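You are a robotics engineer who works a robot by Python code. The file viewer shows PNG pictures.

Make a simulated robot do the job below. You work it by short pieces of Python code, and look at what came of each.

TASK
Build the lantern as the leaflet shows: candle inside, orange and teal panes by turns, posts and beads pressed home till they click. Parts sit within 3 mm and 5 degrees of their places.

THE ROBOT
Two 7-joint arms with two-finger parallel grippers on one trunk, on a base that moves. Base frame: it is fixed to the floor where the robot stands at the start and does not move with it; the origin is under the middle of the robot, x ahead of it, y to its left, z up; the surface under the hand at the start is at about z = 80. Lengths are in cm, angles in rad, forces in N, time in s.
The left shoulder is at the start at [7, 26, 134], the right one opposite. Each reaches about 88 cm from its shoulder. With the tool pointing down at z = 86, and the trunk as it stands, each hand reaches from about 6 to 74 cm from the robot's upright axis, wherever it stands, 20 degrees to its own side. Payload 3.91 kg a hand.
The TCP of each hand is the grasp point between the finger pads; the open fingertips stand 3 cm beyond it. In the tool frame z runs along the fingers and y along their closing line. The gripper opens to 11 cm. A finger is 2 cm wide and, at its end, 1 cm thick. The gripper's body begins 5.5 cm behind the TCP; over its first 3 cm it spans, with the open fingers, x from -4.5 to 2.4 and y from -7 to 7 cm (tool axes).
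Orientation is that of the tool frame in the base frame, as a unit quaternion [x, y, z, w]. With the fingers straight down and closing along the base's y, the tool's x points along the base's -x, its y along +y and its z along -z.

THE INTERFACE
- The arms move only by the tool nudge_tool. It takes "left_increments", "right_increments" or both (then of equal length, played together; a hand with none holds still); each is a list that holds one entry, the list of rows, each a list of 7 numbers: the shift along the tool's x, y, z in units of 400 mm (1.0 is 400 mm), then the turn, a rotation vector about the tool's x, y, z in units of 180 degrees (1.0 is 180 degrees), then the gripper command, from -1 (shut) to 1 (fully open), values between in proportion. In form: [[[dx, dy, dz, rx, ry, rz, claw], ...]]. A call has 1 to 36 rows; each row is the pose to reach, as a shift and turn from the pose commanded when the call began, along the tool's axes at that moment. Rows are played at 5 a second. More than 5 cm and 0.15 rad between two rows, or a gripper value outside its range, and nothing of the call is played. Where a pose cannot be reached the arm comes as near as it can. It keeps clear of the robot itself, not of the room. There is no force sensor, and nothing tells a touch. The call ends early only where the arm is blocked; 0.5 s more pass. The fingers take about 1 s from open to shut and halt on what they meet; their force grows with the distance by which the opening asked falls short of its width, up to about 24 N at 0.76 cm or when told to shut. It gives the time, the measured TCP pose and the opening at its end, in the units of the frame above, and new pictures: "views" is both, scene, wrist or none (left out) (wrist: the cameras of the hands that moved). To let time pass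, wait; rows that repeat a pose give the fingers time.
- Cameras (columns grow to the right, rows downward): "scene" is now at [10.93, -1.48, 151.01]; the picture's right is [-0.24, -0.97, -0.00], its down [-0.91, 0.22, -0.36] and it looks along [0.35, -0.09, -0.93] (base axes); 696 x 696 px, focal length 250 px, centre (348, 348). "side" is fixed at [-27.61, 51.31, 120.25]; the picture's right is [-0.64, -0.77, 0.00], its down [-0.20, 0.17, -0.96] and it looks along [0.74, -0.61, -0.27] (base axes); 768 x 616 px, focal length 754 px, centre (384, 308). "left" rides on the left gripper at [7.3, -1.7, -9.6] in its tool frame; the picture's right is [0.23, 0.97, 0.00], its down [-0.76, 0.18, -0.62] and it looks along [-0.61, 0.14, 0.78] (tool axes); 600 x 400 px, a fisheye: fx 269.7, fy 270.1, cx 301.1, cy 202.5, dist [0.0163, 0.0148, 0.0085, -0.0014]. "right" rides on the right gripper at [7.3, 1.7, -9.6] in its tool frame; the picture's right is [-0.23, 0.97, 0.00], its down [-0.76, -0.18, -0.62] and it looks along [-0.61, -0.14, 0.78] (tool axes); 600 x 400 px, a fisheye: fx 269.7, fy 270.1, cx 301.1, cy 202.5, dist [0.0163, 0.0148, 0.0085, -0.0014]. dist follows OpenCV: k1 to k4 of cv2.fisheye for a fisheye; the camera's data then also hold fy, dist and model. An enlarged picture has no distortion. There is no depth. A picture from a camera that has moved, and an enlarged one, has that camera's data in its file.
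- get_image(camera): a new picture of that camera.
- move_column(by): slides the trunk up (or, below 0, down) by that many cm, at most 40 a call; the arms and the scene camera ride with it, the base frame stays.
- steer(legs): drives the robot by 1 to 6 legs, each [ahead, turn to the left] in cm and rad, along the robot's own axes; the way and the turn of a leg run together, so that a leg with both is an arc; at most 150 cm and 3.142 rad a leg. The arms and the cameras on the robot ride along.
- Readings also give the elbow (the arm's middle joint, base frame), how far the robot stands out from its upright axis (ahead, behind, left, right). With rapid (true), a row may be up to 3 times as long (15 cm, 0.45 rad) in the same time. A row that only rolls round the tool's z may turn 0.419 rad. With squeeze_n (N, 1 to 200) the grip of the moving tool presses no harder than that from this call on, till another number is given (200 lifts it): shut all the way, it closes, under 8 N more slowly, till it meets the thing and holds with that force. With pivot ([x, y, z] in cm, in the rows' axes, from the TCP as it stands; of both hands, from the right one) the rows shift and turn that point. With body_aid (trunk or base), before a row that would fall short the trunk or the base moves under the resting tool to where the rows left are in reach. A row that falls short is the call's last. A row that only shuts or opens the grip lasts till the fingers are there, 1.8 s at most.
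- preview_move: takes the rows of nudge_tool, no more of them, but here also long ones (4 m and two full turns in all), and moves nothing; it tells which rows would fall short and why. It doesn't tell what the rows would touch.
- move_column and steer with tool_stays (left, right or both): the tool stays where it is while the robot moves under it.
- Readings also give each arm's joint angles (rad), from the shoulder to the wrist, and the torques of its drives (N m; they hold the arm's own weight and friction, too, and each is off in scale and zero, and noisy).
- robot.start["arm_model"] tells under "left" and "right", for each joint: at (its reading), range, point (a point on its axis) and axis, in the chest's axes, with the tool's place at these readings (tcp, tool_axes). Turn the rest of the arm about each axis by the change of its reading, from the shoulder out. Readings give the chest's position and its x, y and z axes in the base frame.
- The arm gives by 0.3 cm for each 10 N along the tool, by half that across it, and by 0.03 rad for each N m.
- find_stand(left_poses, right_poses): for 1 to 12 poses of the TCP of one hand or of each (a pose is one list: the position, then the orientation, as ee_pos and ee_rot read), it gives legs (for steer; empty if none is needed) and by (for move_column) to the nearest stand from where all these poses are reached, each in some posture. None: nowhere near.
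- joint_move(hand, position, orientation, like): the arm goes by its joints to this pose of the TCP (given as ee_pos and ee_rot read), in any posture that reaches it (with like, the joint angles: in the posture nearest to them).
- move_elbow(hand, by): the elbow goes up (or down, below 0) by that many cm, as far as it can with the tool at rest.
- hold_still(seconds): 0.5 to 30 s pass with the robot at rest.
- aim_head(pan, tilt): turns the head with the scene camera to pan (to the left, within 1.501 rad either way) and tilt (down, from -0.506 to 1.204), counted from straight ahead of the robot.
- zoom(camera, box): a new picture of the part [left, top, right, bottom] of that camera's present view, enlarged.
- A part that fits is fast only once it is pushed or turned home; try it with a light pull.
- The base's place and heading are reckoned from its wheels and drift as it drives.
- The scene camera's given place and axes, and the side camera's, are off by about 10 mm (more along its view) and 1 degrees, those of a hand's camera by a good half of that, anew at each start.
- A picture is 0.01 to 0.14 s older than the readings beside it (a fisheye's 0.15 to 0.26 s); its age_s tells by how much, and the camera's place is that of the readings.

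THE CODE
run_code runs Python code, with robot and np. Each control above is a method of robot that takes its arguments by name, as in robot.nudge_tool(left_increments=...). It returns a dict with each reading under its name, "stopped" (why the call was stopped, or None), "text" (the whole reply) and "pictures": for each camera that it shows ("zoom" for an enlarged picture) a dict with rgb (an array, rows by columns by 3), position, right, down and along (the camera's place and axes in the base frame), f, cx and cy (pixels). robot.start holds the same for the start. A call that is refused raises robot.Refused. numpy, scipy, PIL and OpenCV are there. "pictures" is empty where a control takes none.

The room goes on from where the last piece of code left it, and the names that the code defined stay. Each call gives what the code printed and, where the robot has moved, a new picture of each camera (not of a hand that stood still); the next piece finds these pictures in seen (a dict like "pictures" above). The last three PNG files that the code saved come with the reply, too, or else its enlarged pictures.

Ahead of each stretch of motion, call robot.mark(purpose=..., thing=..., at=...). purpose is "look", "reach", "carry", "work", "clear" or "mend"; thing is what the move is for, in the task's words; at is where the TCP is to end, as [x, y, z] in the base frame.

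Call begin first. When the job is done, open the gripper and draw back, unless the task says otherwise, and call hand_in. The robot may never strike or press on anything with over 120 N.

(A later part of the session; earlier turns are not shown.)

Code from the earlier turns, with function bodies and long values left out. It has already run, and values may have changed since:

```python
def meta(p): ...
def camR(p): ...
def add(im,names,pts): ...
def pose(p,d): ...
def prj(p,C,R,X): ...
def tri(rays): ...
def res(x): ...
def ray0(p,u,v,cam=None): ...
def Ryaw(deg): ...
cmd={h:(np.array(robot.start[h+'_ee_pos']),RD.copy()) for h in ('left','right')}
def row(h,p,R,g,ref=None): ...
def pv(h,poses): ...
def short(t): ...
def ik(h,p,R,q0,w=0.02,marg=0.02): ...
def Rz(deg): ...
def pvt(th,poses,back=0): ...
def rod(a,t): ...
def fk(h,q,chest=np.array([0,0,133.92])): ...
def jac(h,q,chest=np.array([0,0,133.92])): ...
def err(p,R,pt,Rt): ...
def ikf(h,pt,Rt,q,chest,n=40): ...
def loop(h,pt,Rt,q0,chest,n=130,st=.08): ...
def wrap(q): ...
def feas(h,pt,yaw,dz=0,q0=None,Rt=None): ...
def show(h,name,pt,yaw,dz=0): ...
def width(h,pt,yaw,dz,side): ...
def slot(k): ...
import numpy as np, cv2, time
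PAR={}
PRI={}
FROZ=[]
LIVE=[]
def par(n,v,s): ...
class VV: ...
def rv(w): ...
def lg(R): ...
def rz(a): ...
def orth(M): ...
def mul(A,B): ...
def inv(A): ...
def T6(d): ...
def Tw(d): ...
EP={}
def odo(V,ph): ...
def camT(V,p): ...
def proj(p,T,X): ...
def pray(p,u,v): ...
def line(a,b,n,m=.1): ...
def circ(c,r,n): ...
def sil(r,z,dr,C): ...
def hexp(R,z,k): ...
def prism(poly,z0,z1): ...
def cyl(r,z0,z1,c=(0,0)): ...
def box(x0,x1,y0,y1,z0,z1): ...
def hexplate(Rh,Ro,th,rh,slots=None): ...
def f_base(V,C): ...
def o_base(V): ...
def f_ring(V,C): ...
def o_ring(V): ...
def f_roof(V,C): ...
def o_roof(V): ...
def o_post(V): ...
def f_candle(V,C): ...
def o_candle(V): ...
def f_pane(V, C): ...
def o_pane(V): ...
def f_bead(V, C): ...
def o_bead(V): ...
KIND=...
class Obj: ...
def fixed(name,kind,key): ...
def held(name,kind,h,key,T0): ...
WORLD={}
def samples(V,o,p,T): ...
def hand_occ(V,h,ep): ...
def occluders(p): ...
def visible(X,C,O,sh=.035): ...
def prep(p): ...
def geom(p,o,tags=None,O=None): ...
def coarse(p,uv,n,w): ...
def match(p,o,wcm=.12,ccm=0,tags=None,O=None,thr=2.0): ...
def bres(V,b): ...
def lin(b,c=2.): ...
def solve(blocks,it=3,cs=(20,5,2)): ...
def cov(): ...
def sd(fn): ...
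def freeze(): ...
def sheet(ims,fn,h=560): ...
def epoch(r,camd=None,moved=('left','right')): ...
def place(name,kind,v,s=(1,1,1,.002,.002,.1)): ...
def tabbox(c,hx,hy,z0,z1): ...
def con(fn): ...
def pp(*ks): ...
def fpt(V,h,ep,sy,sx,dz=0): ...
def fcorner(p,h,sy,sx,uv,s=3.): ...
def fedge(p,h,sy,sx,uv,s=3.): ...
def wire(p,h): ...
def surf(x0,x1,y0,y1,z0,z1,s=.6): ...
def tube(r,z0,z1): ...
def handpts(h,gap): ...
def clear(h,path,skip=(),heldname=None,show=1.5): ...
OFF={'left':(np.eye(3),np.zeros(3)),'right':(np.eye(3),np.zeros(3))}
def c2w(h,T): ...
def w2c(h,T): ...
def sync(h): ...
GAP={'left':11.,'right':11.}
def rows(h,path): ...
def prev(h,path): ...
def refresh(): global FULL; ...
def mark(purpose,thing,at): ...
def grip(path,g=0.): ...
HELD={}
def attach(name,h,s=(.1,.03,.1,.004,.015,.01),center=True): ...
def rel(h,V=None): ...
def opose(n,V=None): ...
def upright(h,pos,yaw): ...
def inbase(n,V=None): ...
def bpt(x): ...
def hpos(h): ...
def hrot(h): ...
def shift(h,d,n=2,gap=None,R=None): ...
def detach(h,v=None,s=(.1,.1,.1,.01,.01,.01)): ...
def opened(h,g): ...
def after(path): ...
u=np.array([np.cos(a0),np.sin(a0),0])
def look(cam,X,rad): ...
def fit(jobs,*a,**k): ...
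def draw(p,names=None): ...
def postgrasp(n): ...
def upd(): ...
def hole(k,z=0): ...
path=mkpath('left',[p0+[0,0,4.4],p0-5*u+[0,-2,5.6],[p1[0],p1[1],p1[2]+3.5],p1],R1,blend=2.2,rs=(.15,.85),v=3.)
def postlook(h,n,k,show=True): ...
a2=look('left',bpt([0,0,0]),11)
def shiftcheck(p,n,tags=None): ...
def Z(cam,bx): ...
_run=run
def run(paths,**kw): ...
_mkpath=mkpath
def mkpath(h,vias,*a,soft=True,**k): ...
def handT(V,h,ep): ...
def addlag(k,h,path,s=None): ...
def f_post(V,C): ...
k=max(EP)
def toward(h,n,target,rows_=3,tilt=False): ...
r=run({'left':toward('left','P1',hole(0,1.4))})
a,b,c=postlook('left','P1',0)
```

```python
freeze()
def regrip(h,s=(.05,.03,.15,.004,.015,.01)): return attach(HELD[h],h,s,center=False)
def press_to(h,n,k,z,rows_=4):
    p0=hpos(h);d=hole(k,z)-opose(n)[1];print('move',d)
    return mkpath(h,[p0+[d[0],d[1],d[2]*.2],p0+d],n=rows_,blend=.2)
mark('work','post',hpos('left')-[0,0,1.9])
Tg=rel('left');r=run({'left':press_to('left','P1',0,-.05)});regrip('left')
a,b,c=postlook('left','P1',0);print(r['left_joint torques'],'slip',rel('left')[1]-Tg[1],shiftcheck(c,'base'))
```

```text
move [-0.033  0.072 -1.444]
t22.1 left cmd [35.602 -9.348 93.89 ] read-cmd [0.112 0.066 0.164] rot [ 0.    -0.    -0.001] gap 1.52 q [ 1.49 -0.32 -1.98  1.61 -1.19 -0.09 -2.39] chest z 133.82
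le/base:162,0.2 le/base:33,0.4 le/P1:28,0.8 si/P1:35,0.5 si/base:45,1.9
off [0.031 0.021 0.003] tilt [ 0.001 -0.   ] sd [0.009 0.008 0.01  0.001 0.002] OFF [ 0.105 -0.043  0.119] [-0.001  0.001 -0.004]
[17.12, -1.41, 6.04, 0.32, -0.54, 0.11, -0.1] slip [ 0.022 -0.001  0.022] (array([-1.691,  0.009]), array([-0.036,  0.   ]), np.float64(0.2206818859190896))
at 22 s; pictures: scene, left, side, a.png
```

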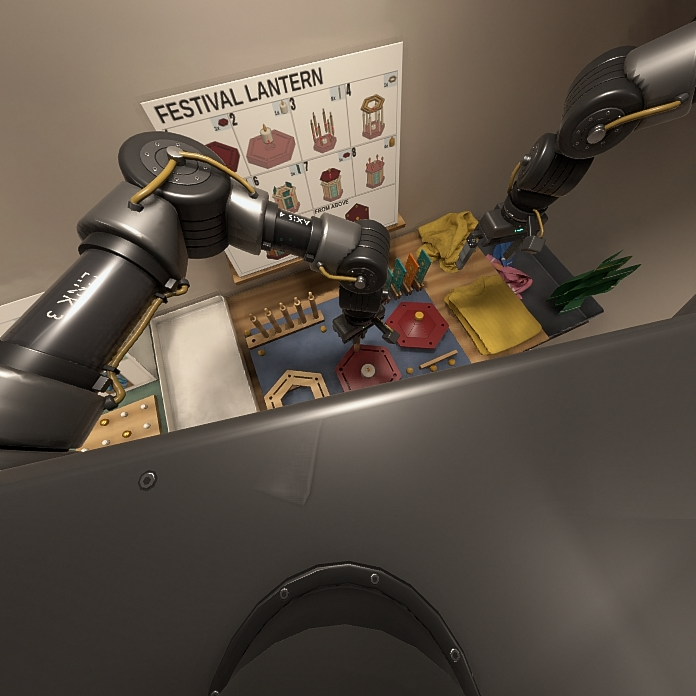

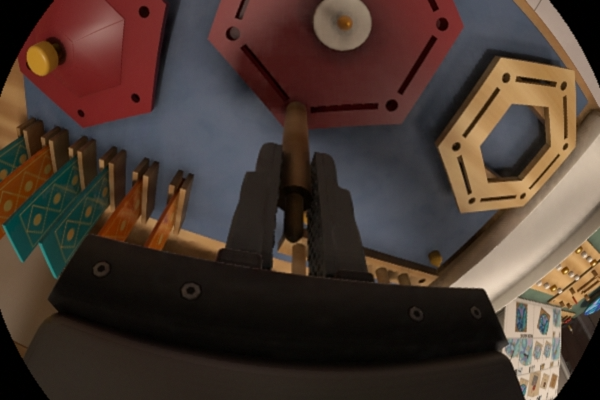

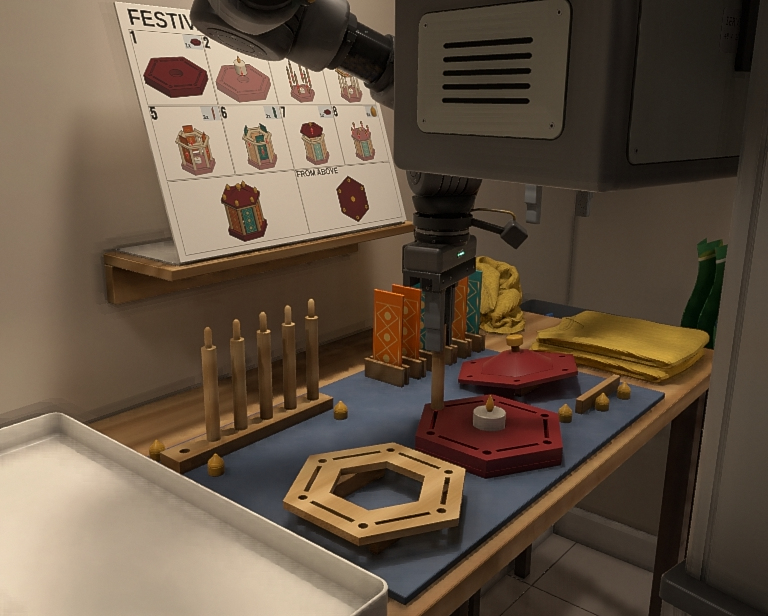

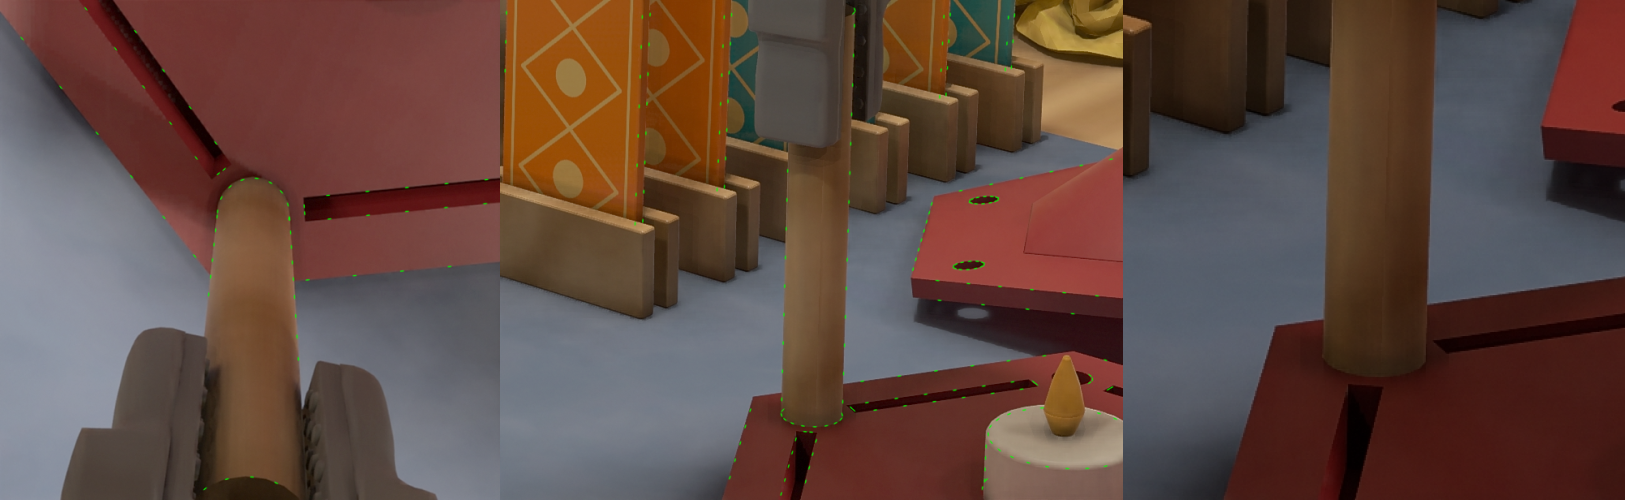

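```python
def rebase(s=(.1,.1,.01,.001,.001,.015),flat=True):
    v=PAR[WORLD['base'].key].copy()
    if flat: v[2]=PAR['base_0'][2];v[3:5]=PAR['base_0'][3:5]
    return place('base','base',v,s)
def onbase(n,v,s=(.02,.02,.05,.01,.01,.001)):
    key=n+'_%d'%sum(k.startswith(n+'_') for k in PAR);par(key,v,s);kind=WORLD[n].kind
    bk=WORLD['base'].key
    WORLD[n]=Obj(n,kind,lambda V,ep,bk=bk,key=key:mul(Tw(V[bk]),Tw(V[key])));WORLD[n].key=key;WORLD[n].onb=True;return key
_rebase=rebase
def rebase(*a,**k):
    bk=_rebase(*a,**k)
    for n,o in list(WORLD.items()):
        if getattr(o,'onb',False):
            WORLD[n]=Obj(n,o.kind,lambda V,ep,bk=bk,key=o.key:mul(Tw(V[bk]),Tw(V[key])));WORLD[n].key=o.key;WORLD[n].onb=True
    return bk
onbase('candle',inbase('candle'),(.05,.05,.05,.005,.005,.001))
LIVE[:]=[];rebase()
def postlook(h,n,k,show=True):
    refresh();a=look(h,bpt([0,0,0]),11);R,t=opose(n);b=look(h,t+[0,0,3],4.5);c=look('side',t+[0,0,4.5],8);d=look('side',bpt([0,0,0]),10.5)
    B=fit([(a,'base'),(b,'base'),(b,n),(c,n),(c,'base'),(d,'base')],ccm=.35);sync(h);v,e=sd(lambda V:inbase(n,V));print('off',v[:3]-hexp(7.6,0,k),'tilt',v[3:5],'sd',e[:5],'OFF',OFF[h][1],lg(OFF[h][0]),'base',PAR[WORLD['base'].key])
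    if show: sheet([draw(b),draw(c),c['rgb'][300:,200:568]],'a.png',450)
    return a,b,c
a,b,c=postlook('left','P1',0,False);freeze()
seat=cmd['left'][0].copy();Tg=rel('left')
p=shift('left',[0,0,-.7],n=2);r=run({'left':p+[p[-1]]});regrip('left');rebase()
a,b,c=postlook('left','P1',0);print(r['left_joint torques'],'slip',rel('left')[1]-Tg[1])
```

```text
le/base:163,0.3 le/base:33,0.3 le/P1:28,0.4 si/P1:35,0.5 si/base:50,0.3 si/base:216,0.2
off [-0.002  0.003  0.013] tilt [ 0. -0.] sd [0.009 0.008 0.01  0.001 0.002] OFF [0.091 0.001 0.11 ] [ 0.     0.001 -0.002] base [ 28.168 -10.798  83.553   0.     -0.      0.189]
t22.9 left cmd [35.602 -9.348 93.19 ] read-cmd [ 0.105 -0.059  0.705] rot [-0.001 -0.004 -0.001] gap 1.53 q [ 1.49 -0.32 -1.99  1.61 -1.19 -0.1  -2.4 ] chest z 133.72
le/base:162,0.2 le/base:33,0.3 le/P1:29,0.4 si/P1:35,0.4 si/base:50,0.2 si/base:216,0.2
off [-0.001  0.003  0.008] tilt [ 0.002 -0.   ] sd [0.008 0.007 0.01  0.001 0.002] OFF [ 0.113 -0.006  0.73 ] [-0.    -0.004 -0.002] base [ 28.18  -10.814  83.54    0.      0.      0.189]
[13.15, -1.1, 1.88, 0.86, -0.15, -0.02, -0.26] slip [ 0.053  0.018 -0.061]
at 23 s; pictures: scene, side, a.png
```

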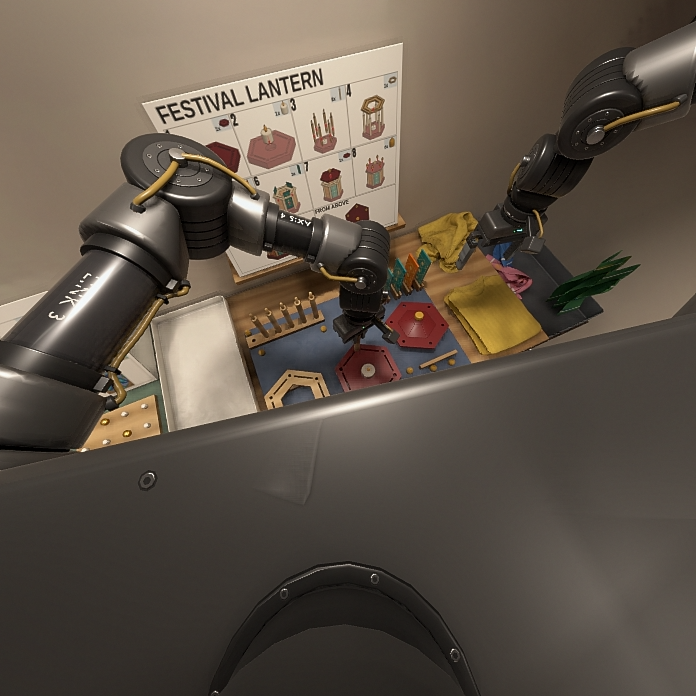

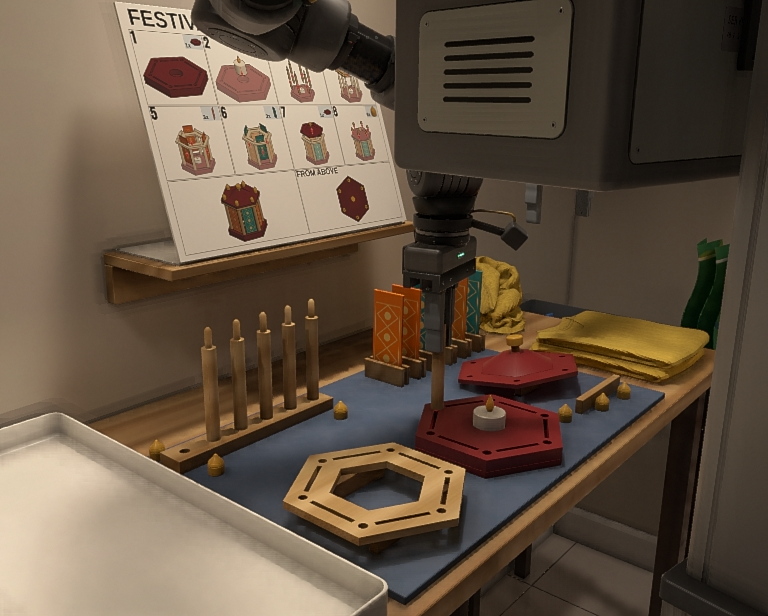

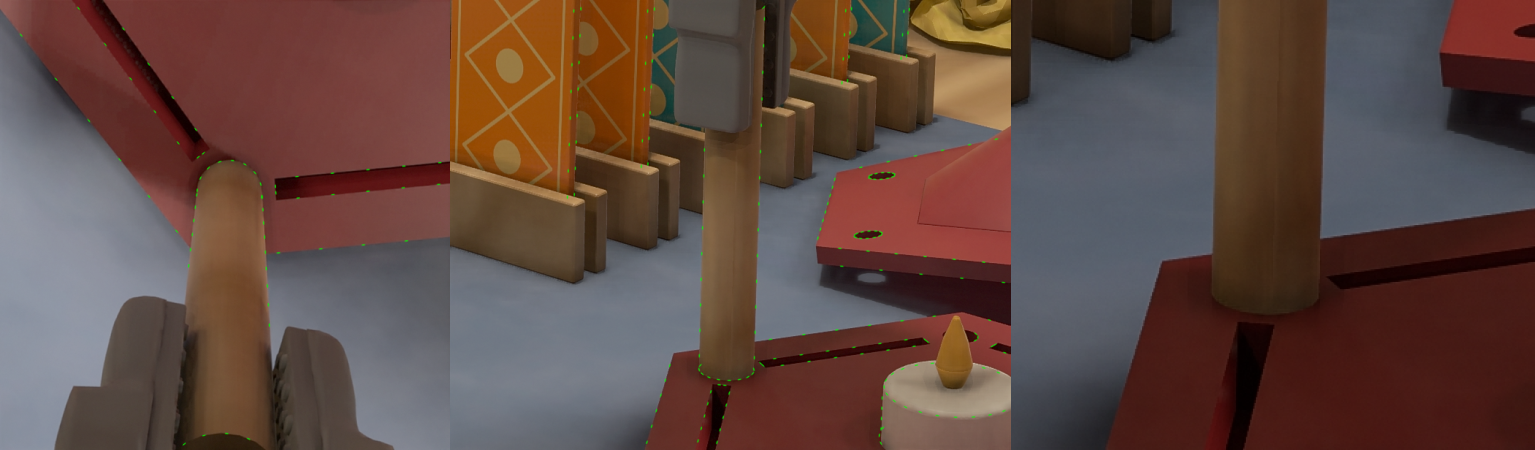

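```python
freeze()
Tg=rel('left');tgt=seat+[0,0,.42]
r=run({'left':shift('left',tgt-cmd['left'][0],n=3)});regrip('left');rebase((.15,.15,.2,.02,.02,.015))
a,b,c=postlook('left','P1',0);print(r['left_joint torques'],'slip',rel('left')[1]-Tg[1],'hole lift',hole(0)[2]-PAR['base_0'][2])
```

```text
t24.0 left cmd [35.602 -9.348 94.31 ] read-cmd [ 0.009 -0.035 -0.139] rot [ 0.005 -0.005 -0.001] gap 1.52 q [ 1.5  -0.33 -1.98  1.62 -1.19 -0.1  -2.38] chest z 133.8
le/base:162,0.3 le/base:34,0.4 le/P1:27,0.4 si/P1:33,0.5 si/base:51,0.3 si/base:215,0.2
off [ 0.003 -0.     0.01 ] tilt [ 0.004 -0.003] sd [0.009 0.008 0.011 0.001 0.002] OFF [ 0.071  0.069 -0.13 ] [ 0.006 -0.009 -0.002] base [ 28.303 -10.671  83.726   0.007  -0.019   0.192]
[19.5, -1.7, 8.52, -0.55, -0.1, 0.22, -0.25] slip [-0.11  -0.022 -0.082] hole lift 0.3460312562064729
at 24 s; pictures: scene, left, side, a.png
```

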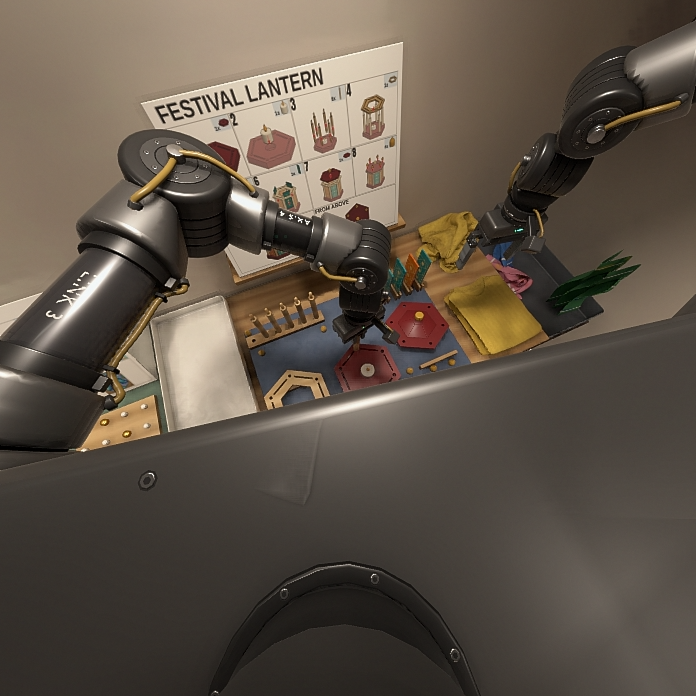

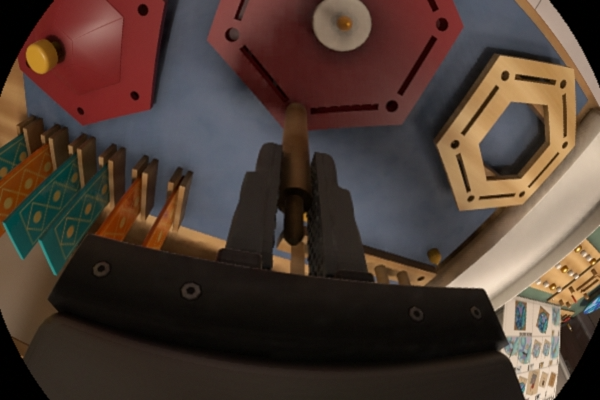

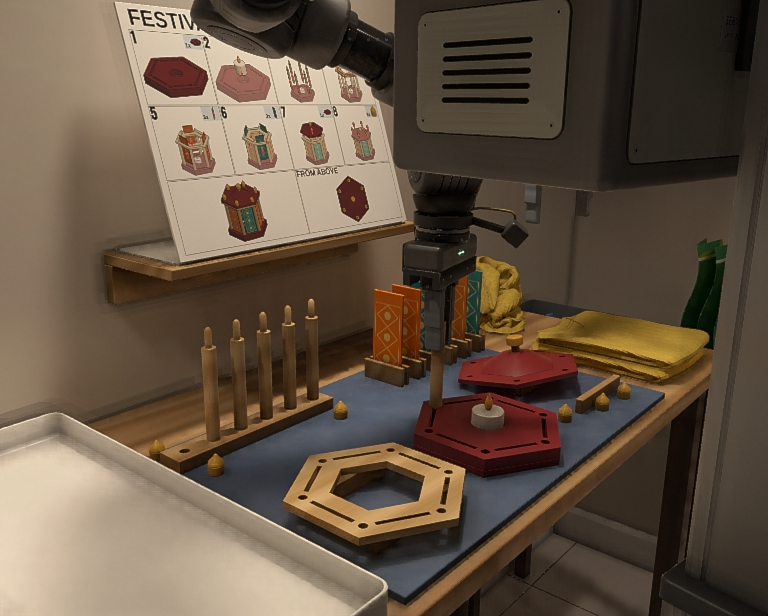

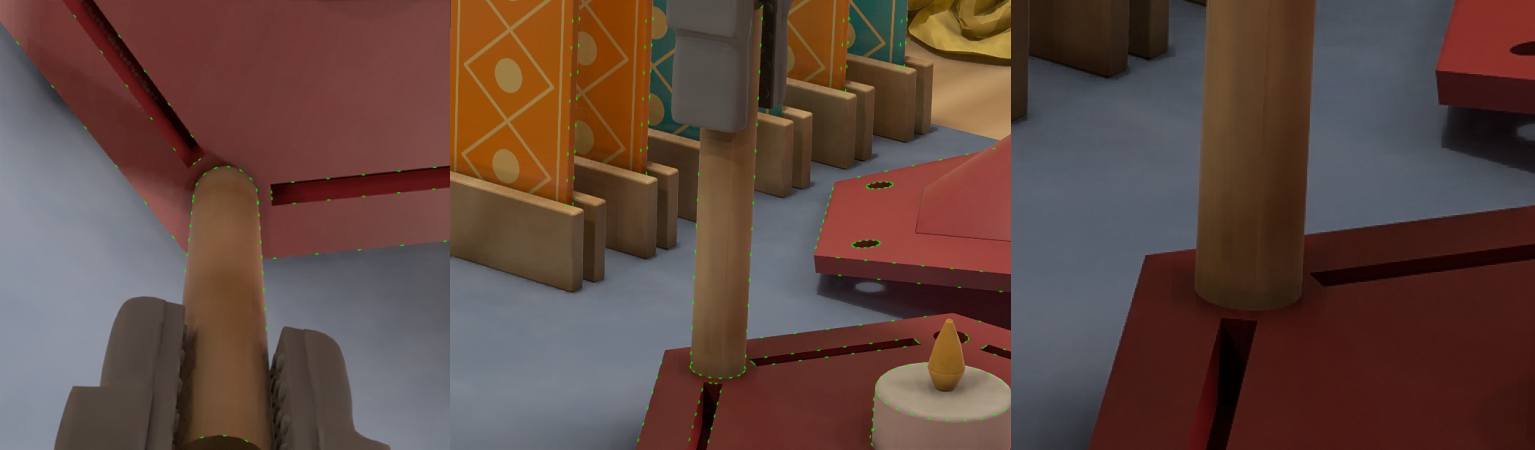

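```python
freeze()
MEAN={'left':(rv([-.003,.001,-.002]),np.array([.05,-.01,0.])),'right':(np.eye(3),np.zeros(3))}
def unsync(h): OFF[h]=MEAN[h]
def let_go_post(h,n,k,seat):
    p=mkpath(h,[seat+OFF[h][1]+[0,0,.03]],n=2,soft=False);p+=[(p[-1][0],p[-1][1],2.6)]
    mark('clear','post',hpos(h));run({h:p});HELD.pop(h);rebase((.2,.2,.01,.001,.001,.02));onbase(n,np.r_[hexp(7.6,0,k),0,0,0]);unsync(h)
    c=look('side',hole(k,6),8);d=look('side',bpt([0,0,0]),10.5);a=look(h,bpt([0,0,0]),11)
    fit([(a,'base'),(c,n),(c,'base'),(d,'base')],verbose=False);print(n,'in base',inbase(n)-np.r_[hexp(7.6,0,k),0,0,0],'base',PAR[WORLD['base'].key]);freeze()
def ok(h,path):
    t=prev(h,path)
    if not t.startswith('every'): raise RuntimeError(t)
def tooldir(h): return -hrot(h)[:,0]
def take_post(h,n,path,others):
    g=postgrasp(n);mark('reach','post',g);run({h:grip(path)});attach(n,h)
    a=look(h,g+[0,0,-5],8);c=look('side',g+[0,0,-4],9)
    fit([(a,n),(c,n)]+[(a,o) for o in others]);print('sync',sync(h),'in hand',rel(h)[1],lg(rel(h)[0]@np.diag([1,-1,-1.]))[:2]);freeze();return a,c
let_go_post('left','P1',0,seat)
g=postgrasp('P2');p0=hpos('left');f=tooldir('left')
path=mkpath('left',[p0+4.5*f+[0,0,1.2],g-6*u+[0,-5,1.2],g-4.2*u,g],Ryaw(14),None,blend=3,rs=(.15,.75),v=3.)
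print(len(path),clear('left',path));ok('left',path)
a,c=take_post('left','P2',path,['P3','P4','P5','B2']);sheet([draw(a),draw(c)],'a.png',400)
```

```text
t25.0 left cmd [35.602 -9.348 93.92 ] read-cmd [ 0.09   0.058 -0.037] rot [ 0.002  0.001 -0.002] gap 2.58 q [ 1.49 -0.32 -1.99  1.61 -1.19 -0.09 -2.39] chest z 133.81
P1 in base [ 0.007  0.003  0.016 -0.005  0.004  0.   ] base [ 28.376 -10.685  83.537   0.     -0.      0.187]
15 {'P3': 0.28, 'P1': 0.46, 'P2': 0.48, 'shelf': 1.08}
t28.7 left cmd [45.964 15.931 93.151] read-cmd [0.078 0.006 0.068] rot [-0. -0. -0.] gap 1.49 q [ 1.57  0.33 -2.12  1.84 -1.04 -0.14 -3.  ] chest z 133.77
le/P2:38,0.6 si/P2:39,0.6 le/P3:58,0.4 le/P4:30,0.5 le/P5:6,0.7 le/B2:35,0.6
sync (array([ 0.074, -0.006,  0.025]), array([ 0.   , -0.001, -0.001])) in hand [ 0.095  0.01  10.225] [-0.006  0.001]
at 29 s; pictures: scene, left, side, a.png
```

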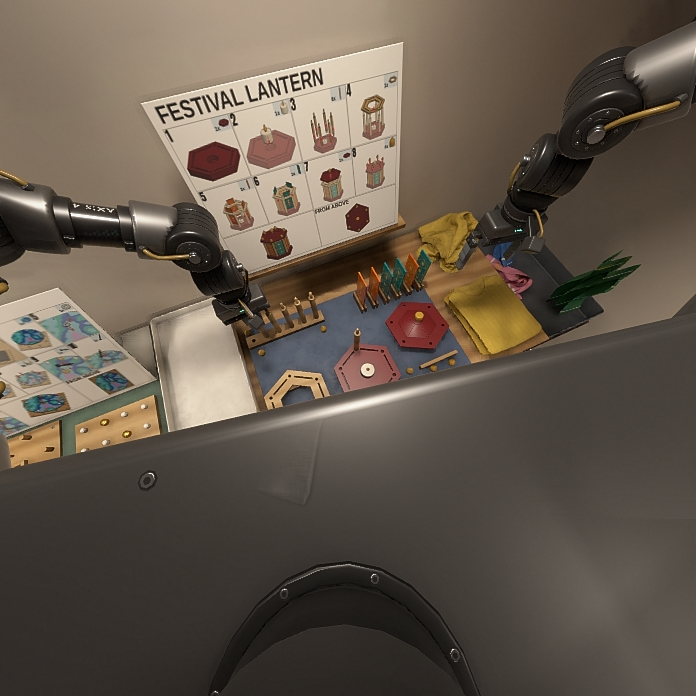

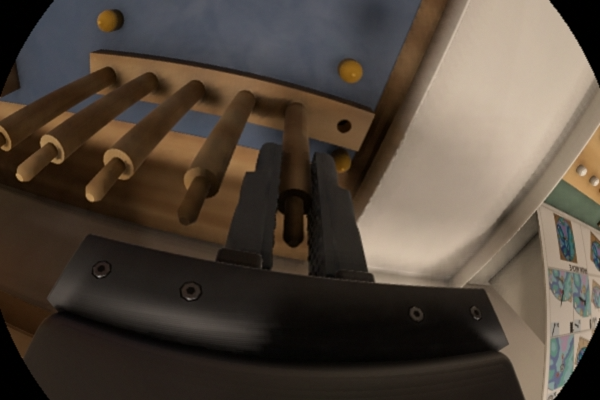

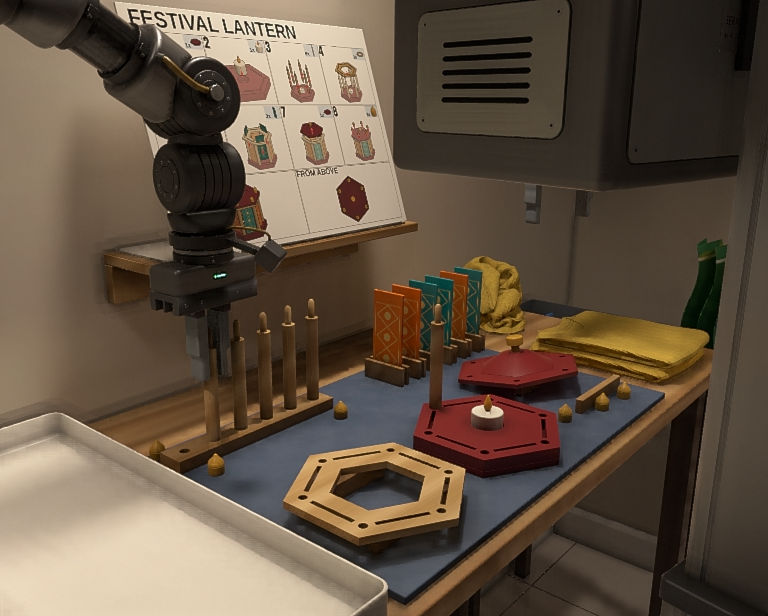

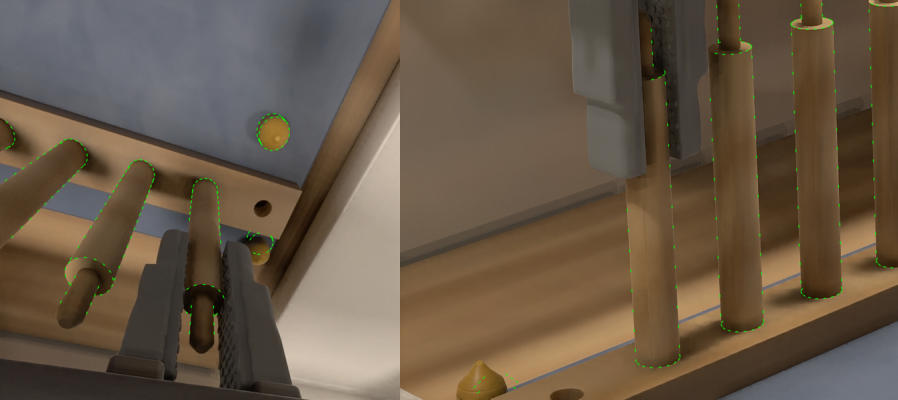

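```python
PAR['B1_0'][:2]+=[.65,.35];PRI['B1_0'][0][:2]=PAR['B1_0'][:2]
a=look('left',opose('B1')[1]+[0,0,1],4);c=look('side',opose('B1')[1]+[0,0,1],4);s_=look('scene',opose('B1')[1]+[0,0,1],4)
fit([(a,'B1'),(c,'B1'),(a,'P2'),(a,'B2')],ccm=.6);print(PAR['B1_0']);sheet([draw(a),draw(c)],'b.png',350);freeze()
def carry_post(h,n,k,yaw,mid=(),turn=None):
    p0=hpos(h);unsync(h);R1,p1=upright(h,hole(k,1.65),yaw);p0=hpos(h)
    path=mkpath(h,[p0+[0,0,4.4],p0-4*u+[0,-1,5.4]]+[[m[0],m[1],p1[2]+3.6] for m in mid]+[[p1[0],p1[1],p1[2]+3.6],p1],R1,blend=2.2,rs=(.15,.85),v=3.,turn=turn)
    print(len(path),p1,clear(h,path[2:],heldname=n));return path
def insert_post(h,n,k):
    for it in range(2):
        off=inbase(n)[:3]-hexp(7.6,0,k)
        if np.hypot(*off[:2])<.11: break
        freeze();run({h:toward(h,n,hole(k,max(1.3,off[2]-.3)),2)});postlook(h,n,k,False)
    freeze();mark('work','post',hpos(h)-[0,0,inbase(n)[2]])
    r=run({h:press_to(h,n,k,-.05)});regrip(h);rebase();postlook(h,n,k);freeze();return r
def press_pull(h,n,k):
    off=inbase(n)[:3]-hexp(7.6,0,k);assert off[2]<.35 and np.hypot(*off[:2])<.08,off
    true_seat=handT(VV(),h,max(EP))[1][2]-off[2];seat=cmd[h][0].copy();seat[2]=true_seat-MEAN[h][1][2]-.08
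    a=mkpath(h,[seat+OFF[h][1]-[0,0,.72]],n=2,soft=False);a+=[a[-1]];b=mkpath(h,[seat+OFF[h][1]+[0,0,.33]],n=3,start=a[-1])
    r=run({h:a+b});regrip(h);rebase((.15,.15,.2,.02,.02,.015));postlook(h,n,k);print('hole lift',hole(k)[2]-PAR['base_0'][2],'post out',inbase(n)[2]);freeze();return seat
path=carry_post('left','P2',2,35,mid=[(30,1.5)]);ok('left',path)
mark('carry','post',path[-1][0]-[0,0,1.65]);run({'left':path});postlook('left','P2',2,False)
r=insert_post('left','P2',2)
```

```text
le/B1:20,0.4 si/B1:25,1.0 le/P2:11,0.2
[48.524 21.665 81.337  0.     0.     0.   ]
17 [23.473 -4.899 95.413] {'*base': 0.35, 'P3': 1.14}
t32.4 left cmd [23.423 -4.889 95.413] read-cmd [ 0.003  0.215 -0.055] rot [-0.002  0.005 -0.005] gap 1.49 q [ 1.5  -0.4  -2.02  2.06 -1.22 -0.25 -1.67] chest z 133.95
le/base:195,0.3 le/base:40,0.4 le/P2:27,0.4 si/P2:31,0.4 si/base:198,0.2 si/base:203,0.2
off [-0.076  0.171  1.61 ] tilt [0.003 0.001] sd [0.007 0.009 0.011 0.001 0.001] OFF [-0.023  0.164 -0.036] [-0.003  0.004 -0.005] base [ 28.377 -10.68   83.538   0.     -0.      0.187]
move [ 0.107 -0.154 -0.3  ]
t33.3 left cmd [23.53  -5.043 95.113] read-cmd [ 0.062  0.132 -0.143] rot [-0.002  0.004 -0.004] gap 1.49 q [ 1.49 -0.4  -2.03  2.05 -1.22 -0.26 -1.68] chest z 133.95
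le/base:183,0.3 le/base:33,0.4 le/P2:27,0.5 si/P2:31,0.4 si/base:199,0.2 si/base:206,0.2
off [-0.041 -0.057  1.204] tilt [0.003 0.   ] sd [0.006 0.009 0.011 0.001 0.001] OFF [-0.043  0.099 -0.147] [-0.003  0.004 -0.005] base [ 28.384 -10.679  83.537   0.     -0.      0.187]
move [ 0.03   0.064 -1.254]
t34.5 left cmd [23.56  -4.979 93.859] read-cmd [0.031 0.034 0.071] rot [0.002 0.007 0.001] gap 1.49 q [ 1.47 -0.4  -2.05  2.02 -1.21 -0.26 -1.7 ] chest z 133.95
le/base:179,0.3 le/base:27,0.3 le/P2:27,0.2 si/P2:25,0.4 si/base:194,0.2 si/base:199,0.2
off [ 0.03  -0.038  0.182] tilt [ 0.006 -0.005] sd [0.007 0.008 0.01  0.002 0.002] OFF [0.019 0.016 0.099] [ 0.001  0.006 -0.001] base [ 28.387 -10.681  83.535   0.     -0.      0.187]
at 35 s; pictures: scene, left, side, b.png, a.png
```

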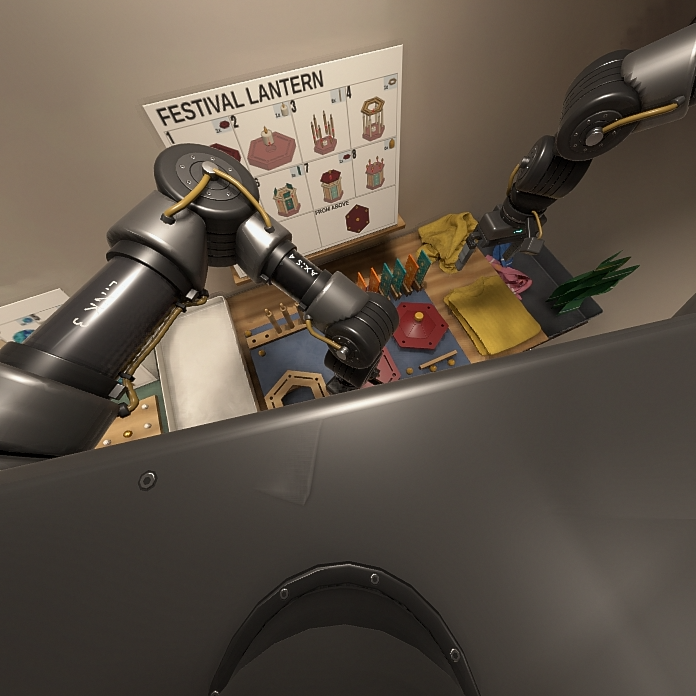

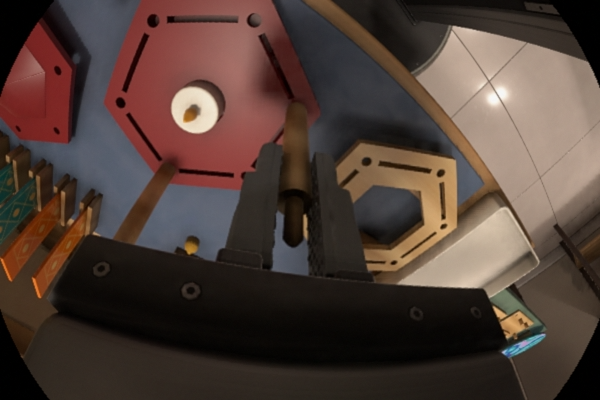

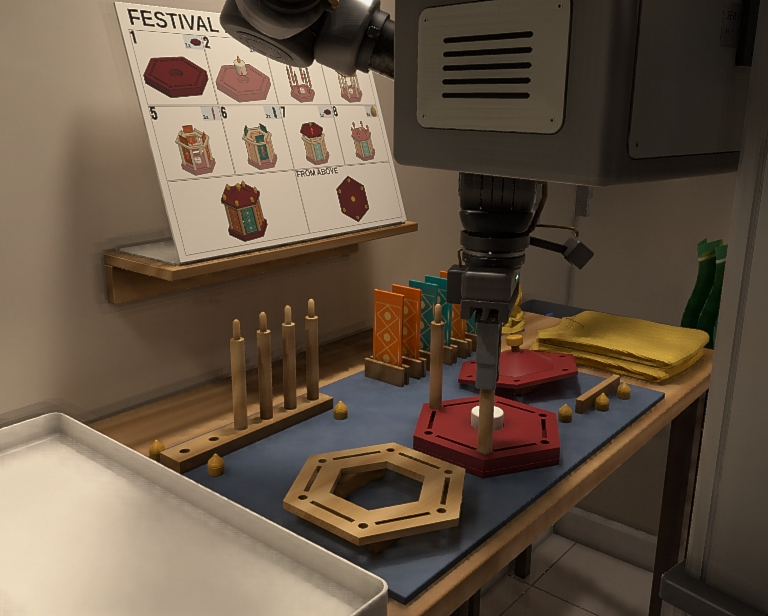

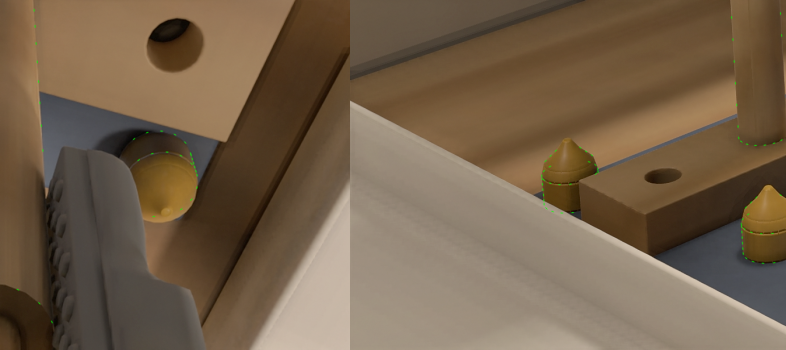

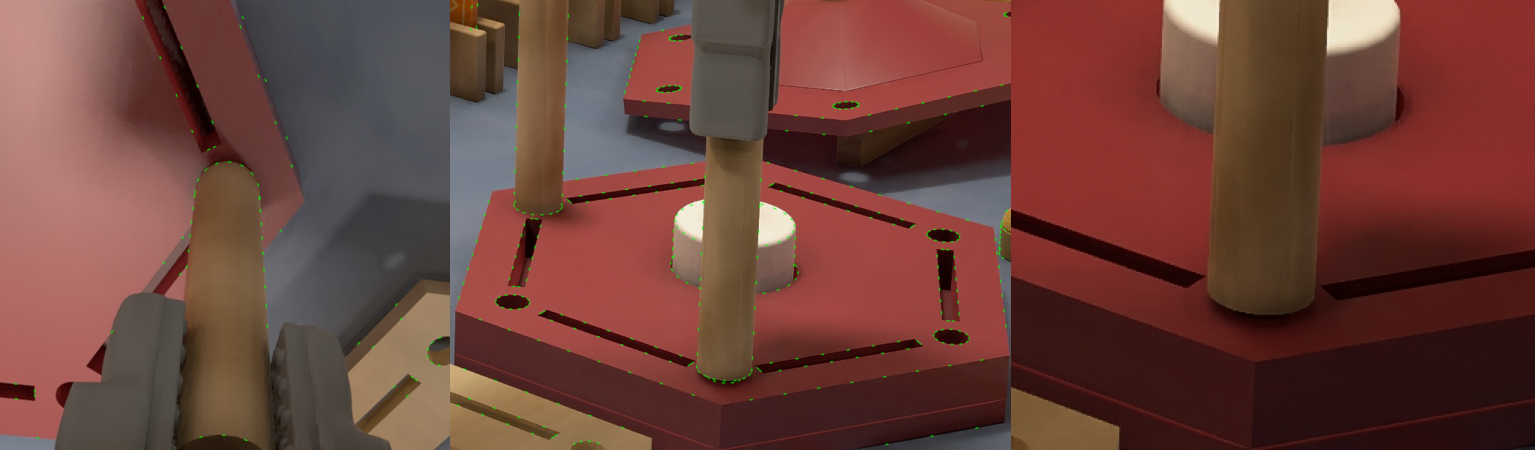

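```python
seat=press_pull('left','P2',2)
```

```text
t36.1 left cmd [23.56  -4.979 94.025] read-cmd [ 0.08  -0.124 -0.079] rot [ 0.004  0.004 -0.001] gap 1.49 q [ 1.47 -0.4  -2.05  2.02 -1.22 -0.26 -1.7 ] chest z 133.93
le/base:178,0.4 le/base:27,0.3 le/P2:26,0.3 si/P2:25,0.3 si/base:152,0.6 si/base:164,0.6
off [-0.001 -0.002  0.022] tilt [ 0.001 -0.   ] sd [0.008 0.009 0.011 0.002 0.002] OFF [ 0.097 -0.08  -0.109] [ 0.002  0.001 -0.001] base [ 28.489 -10.803  83.699   0.007   0.005   0.183]
hole lift 0.23242225634854208 post out 0.021878072332967236
at 36 s; pictures: scene, side, a.png
```

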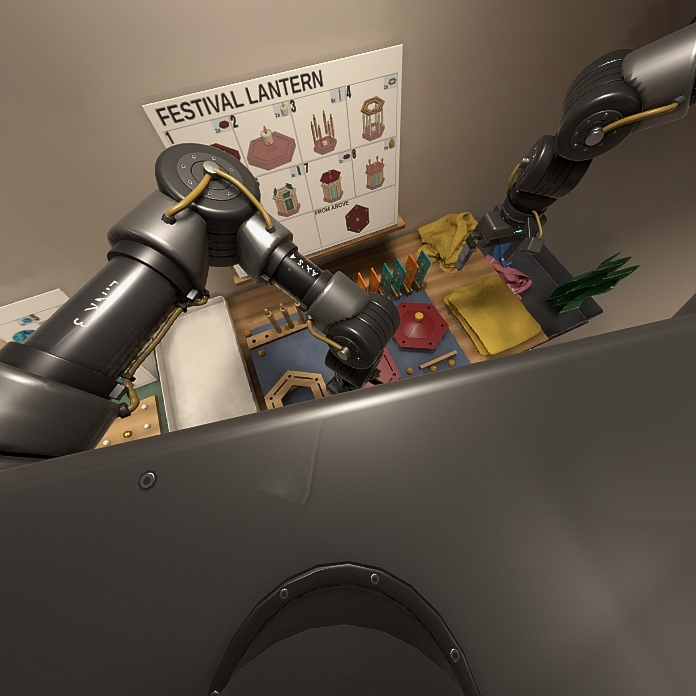

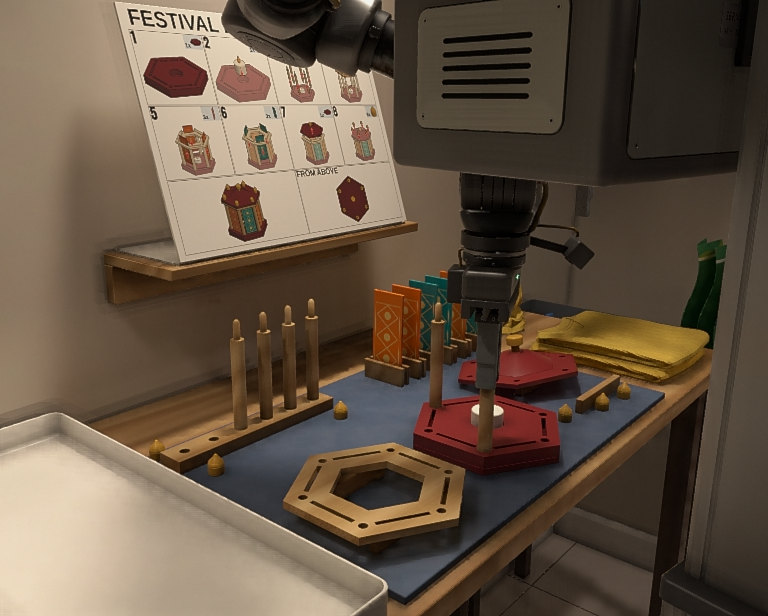

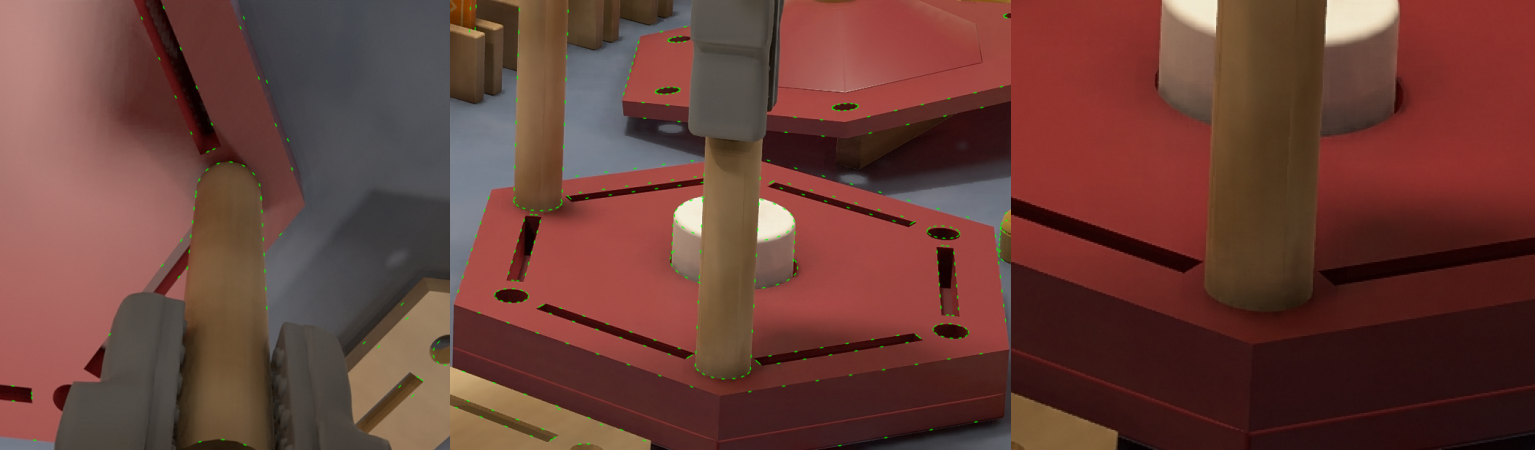

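```python
def unfreeze(keys): FROZ[:]=[f for f in FROZ if not set(f[0])&set(keys)]
unfreeze([WORLD['base'].key,WORLD['P2'].key])
def press_pull(h,n,k):
    off=inbase(n)[:3]-hexp(7.6,0,k);assert off[2]<.35 and np.hypot(*off[:2])<.08,off
    true_seat=handT(VV(),h,max(EP))[1][2]-off[2];seat=cmd[h][0].copy();seat[2]=true_seat-MEAN[h][1][2]-.08
    a=mkpath(h,[seat+OFF[h][1]-[0,0,.72]],n=2,soft=False);a+=[a[-1]];b=mkpath(h,[seat+OFF[h][1]+[0,0,.33]],n=3,start=a[-1])
    r=run({h:a+b});regrip(h);rebase((.15,.15,.2,.02,.02,.015));postlook(h,n,k,False);postlook(h,n,k);print('hole lift',hole(k)[2]-PAR['base_0'][2],'post out',inbase(n)[2]);LIVE[:]=[];return seat
let_go_post('left','P2',2,seat)
g=postgrasp('P3');p0=hpos('left');f=tooldir('left')
path=mkpath('left',[p0+5*f+[0,0,1.2],g-7*u+[0,-1.5,1.],g-4.2*u,g],Ryaw(13),None,blend=3,rs=(.15,.75),v=3.)
print(len(path),clear('left',path));ok('left',path)
a,c=take_post('left','P3',path,['P4','P5','P6','B2','B3'])
path=carry_post('left','P3',1,28);ok('left',path)
mark('carry','post',path[-1][0]-[0,0,1.65]);run({'left':path});postlook('left','P3',1,False)
r=insert_post('left','P3',1)
```

```text
t37.0 left cmd [23.56  -4.979 93.725] read-cmd [ 0.057 -0.019  0.016] rot [0.001 0.002 0.001] gap 2.59 q [ 1.47 -0.4  -2.05  2.02 -1.21 -0.27 -1.7 ] chest z 133.96
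P2 in base [ 0.002 -0.     0.013  0.     0.001 -0.   ] base [ 28.397 -10.705  83.533   0.     -0.      0.184]
14 {'P4': 0.28, 'P2': 0.37, 'P3': 0.5, 'shelf': 1.17}
t40.5 left cmd [46.718 12.003 93.145] read-cmd [-0.088  0.013  0.156] rot [-0.001  0.002 -0.001] gap 1.49 q [ 1.6   0.2  -2.18  1.77 -0.98 -0.09 -2.96] chest z 133.98
le/P3:38,0.4 si/P3:40,0.6 le/P4:58,0.3 le/P5:29,0.2 le/P6:7,0.2 le/B2:35,0.7
sync (array([-0.059,  0.072,  0.076]), array([ 0.001,  0.001, -0.001])) in hand [-0.042 -0.031 10.216] [-0.001  0.005]
14 [30.883 -3.567 95.4  ] {'*base': 0.35, 'P4': 1.13}
t43.5 left cmd [30.833 -3.557 95.4  ] read-cmd [ 0.078 -0.09   0.073] rot [-0.005  0.003 -0.006] gap 1.49 q [ 1.57 -0.26 -2.04  1.95 -1.13 -0.17 -2.05] chest z 133.87
le/base:146,0.3 le/base:39,0.3 le/P3:27,0.6 si/P3:33,0.9 si/base:59,0.3 si/base:183,0.3
off [-0.003 -0.096  1.768] tilt [0.003 0.001] sd [0.008 0.009 0.014 0.001 0.001] OFF [ 0.098 -0.095  0.12 ] [-0.003 -0.    -0.004] base [ 28.401 -10.715  83.529   0.     -0.      0.184]
move [-0.014  0.095 -1.818]
t44.9 left cmd [30.819 -3.462 93.582] read-cmd [ 0.111 -0.055  0.152] rot [-0.003 -0.001 -0.004] gap 1.49 q [ 1.53 -0.26 -2.07  1.93 -1.12 -0.2  -2.07] chest z 133.88
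le/base:146,0.3 le/base:33,0.2 le/P3:27,0.4 si/P3:26,0.7 si/base:63,0.3 si/base:167,0.2
off [0.001 0.007 0.011] tilt [-0.001 -0.001] sd [0.008 0.009 0.011 0.002 0.002] OFF [ 0.07  -0.047  0.188] [-0.005  0.    -0.005] base [ 28.401 -10.636  83.531  -0.     -0.      0.181]
at 45 s; pictures: scene, left, side, a.png
```

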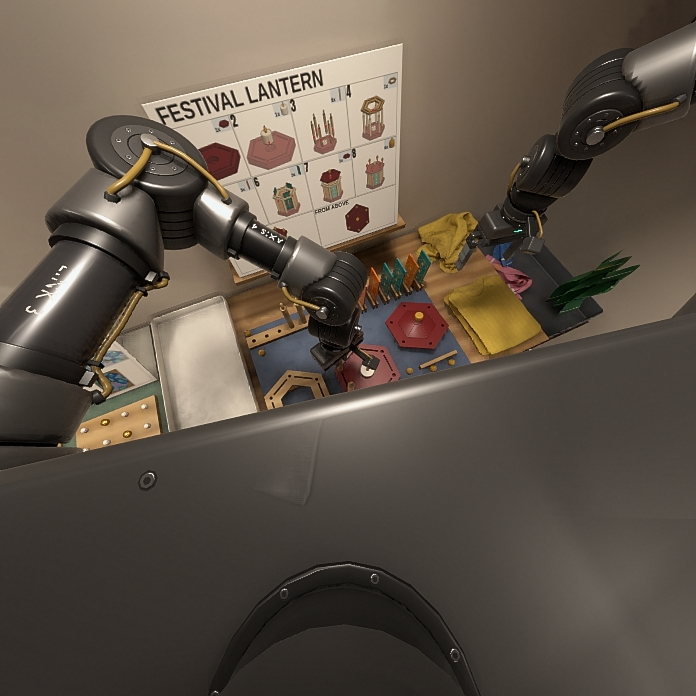

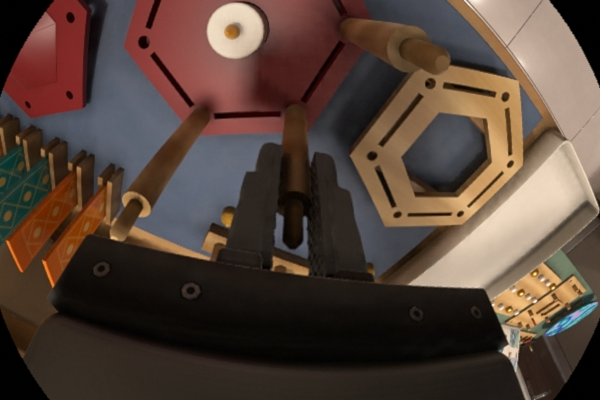

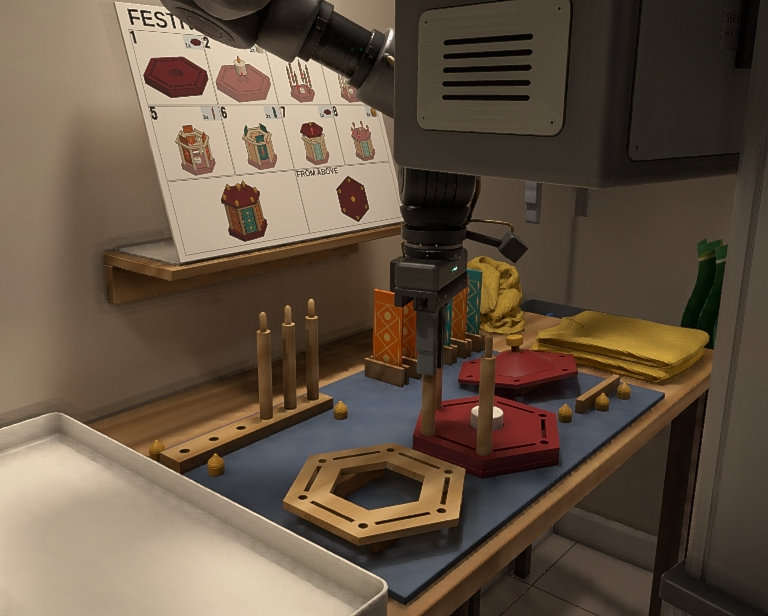

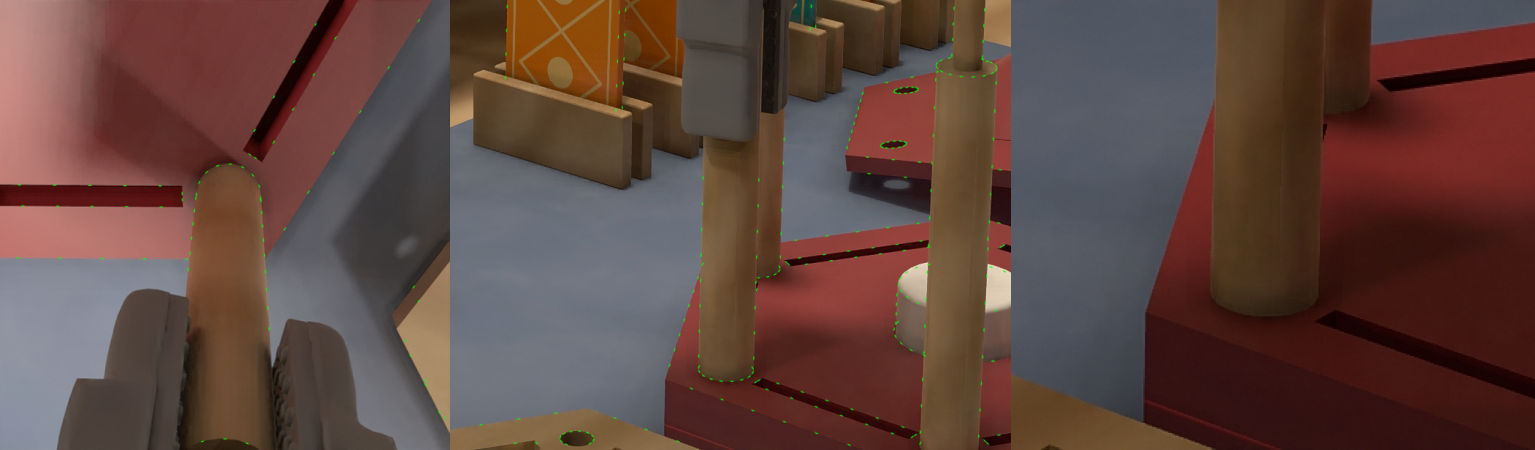

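```python
seat=press_pull('left','P3',1)
```

```text
t46.4 left cmd [30.819 -3.462 94.009] read-cmd [ 0.055  0.078 -0.12 ] rot [ 0.009 -0.003 -0.004] gap 1.48 q [ 1.54 -0.27 -2.07  1.93 -1.13 -0.19 -2.06] chest z 133.86
le/base:144,0.3 le/base:33,0.3 le/P3:27,0.5 si/P3:26,0.5 si/base:63,0.2 si/base:167,0.3
off [-0.001  0.005  0.017] tilt [0.    0.001] sd [0.008 0.009 0.011 0.002 0.002] OFF [ 0.06   0.099 -0.084] [ 0.012 -0.003 -0.005] base [ 28.407 -10.364  83.666   0.016  -0.001   0.185]
le/base:144,0.4 le/base:33,0.3 le/P3:27,0.3 si/P3:26,0.8 si/base:63,0.2 si/base:167,0.2
off [-0.003  0.003  0.015] tilt [0.001 0.001] sd [0.008 0.009 0.011 0.002 0.002] OFF [ 0.064  0.098 -0.086] [ 0.011 -0.003 -0.005] base [ 28.41  -10.367  83.664   0.016  -0.001   0.185]
hole lift 0.24335436991886183 post out 0.014792019063122552
at 46 s; pictures: scene, side, a.png
```

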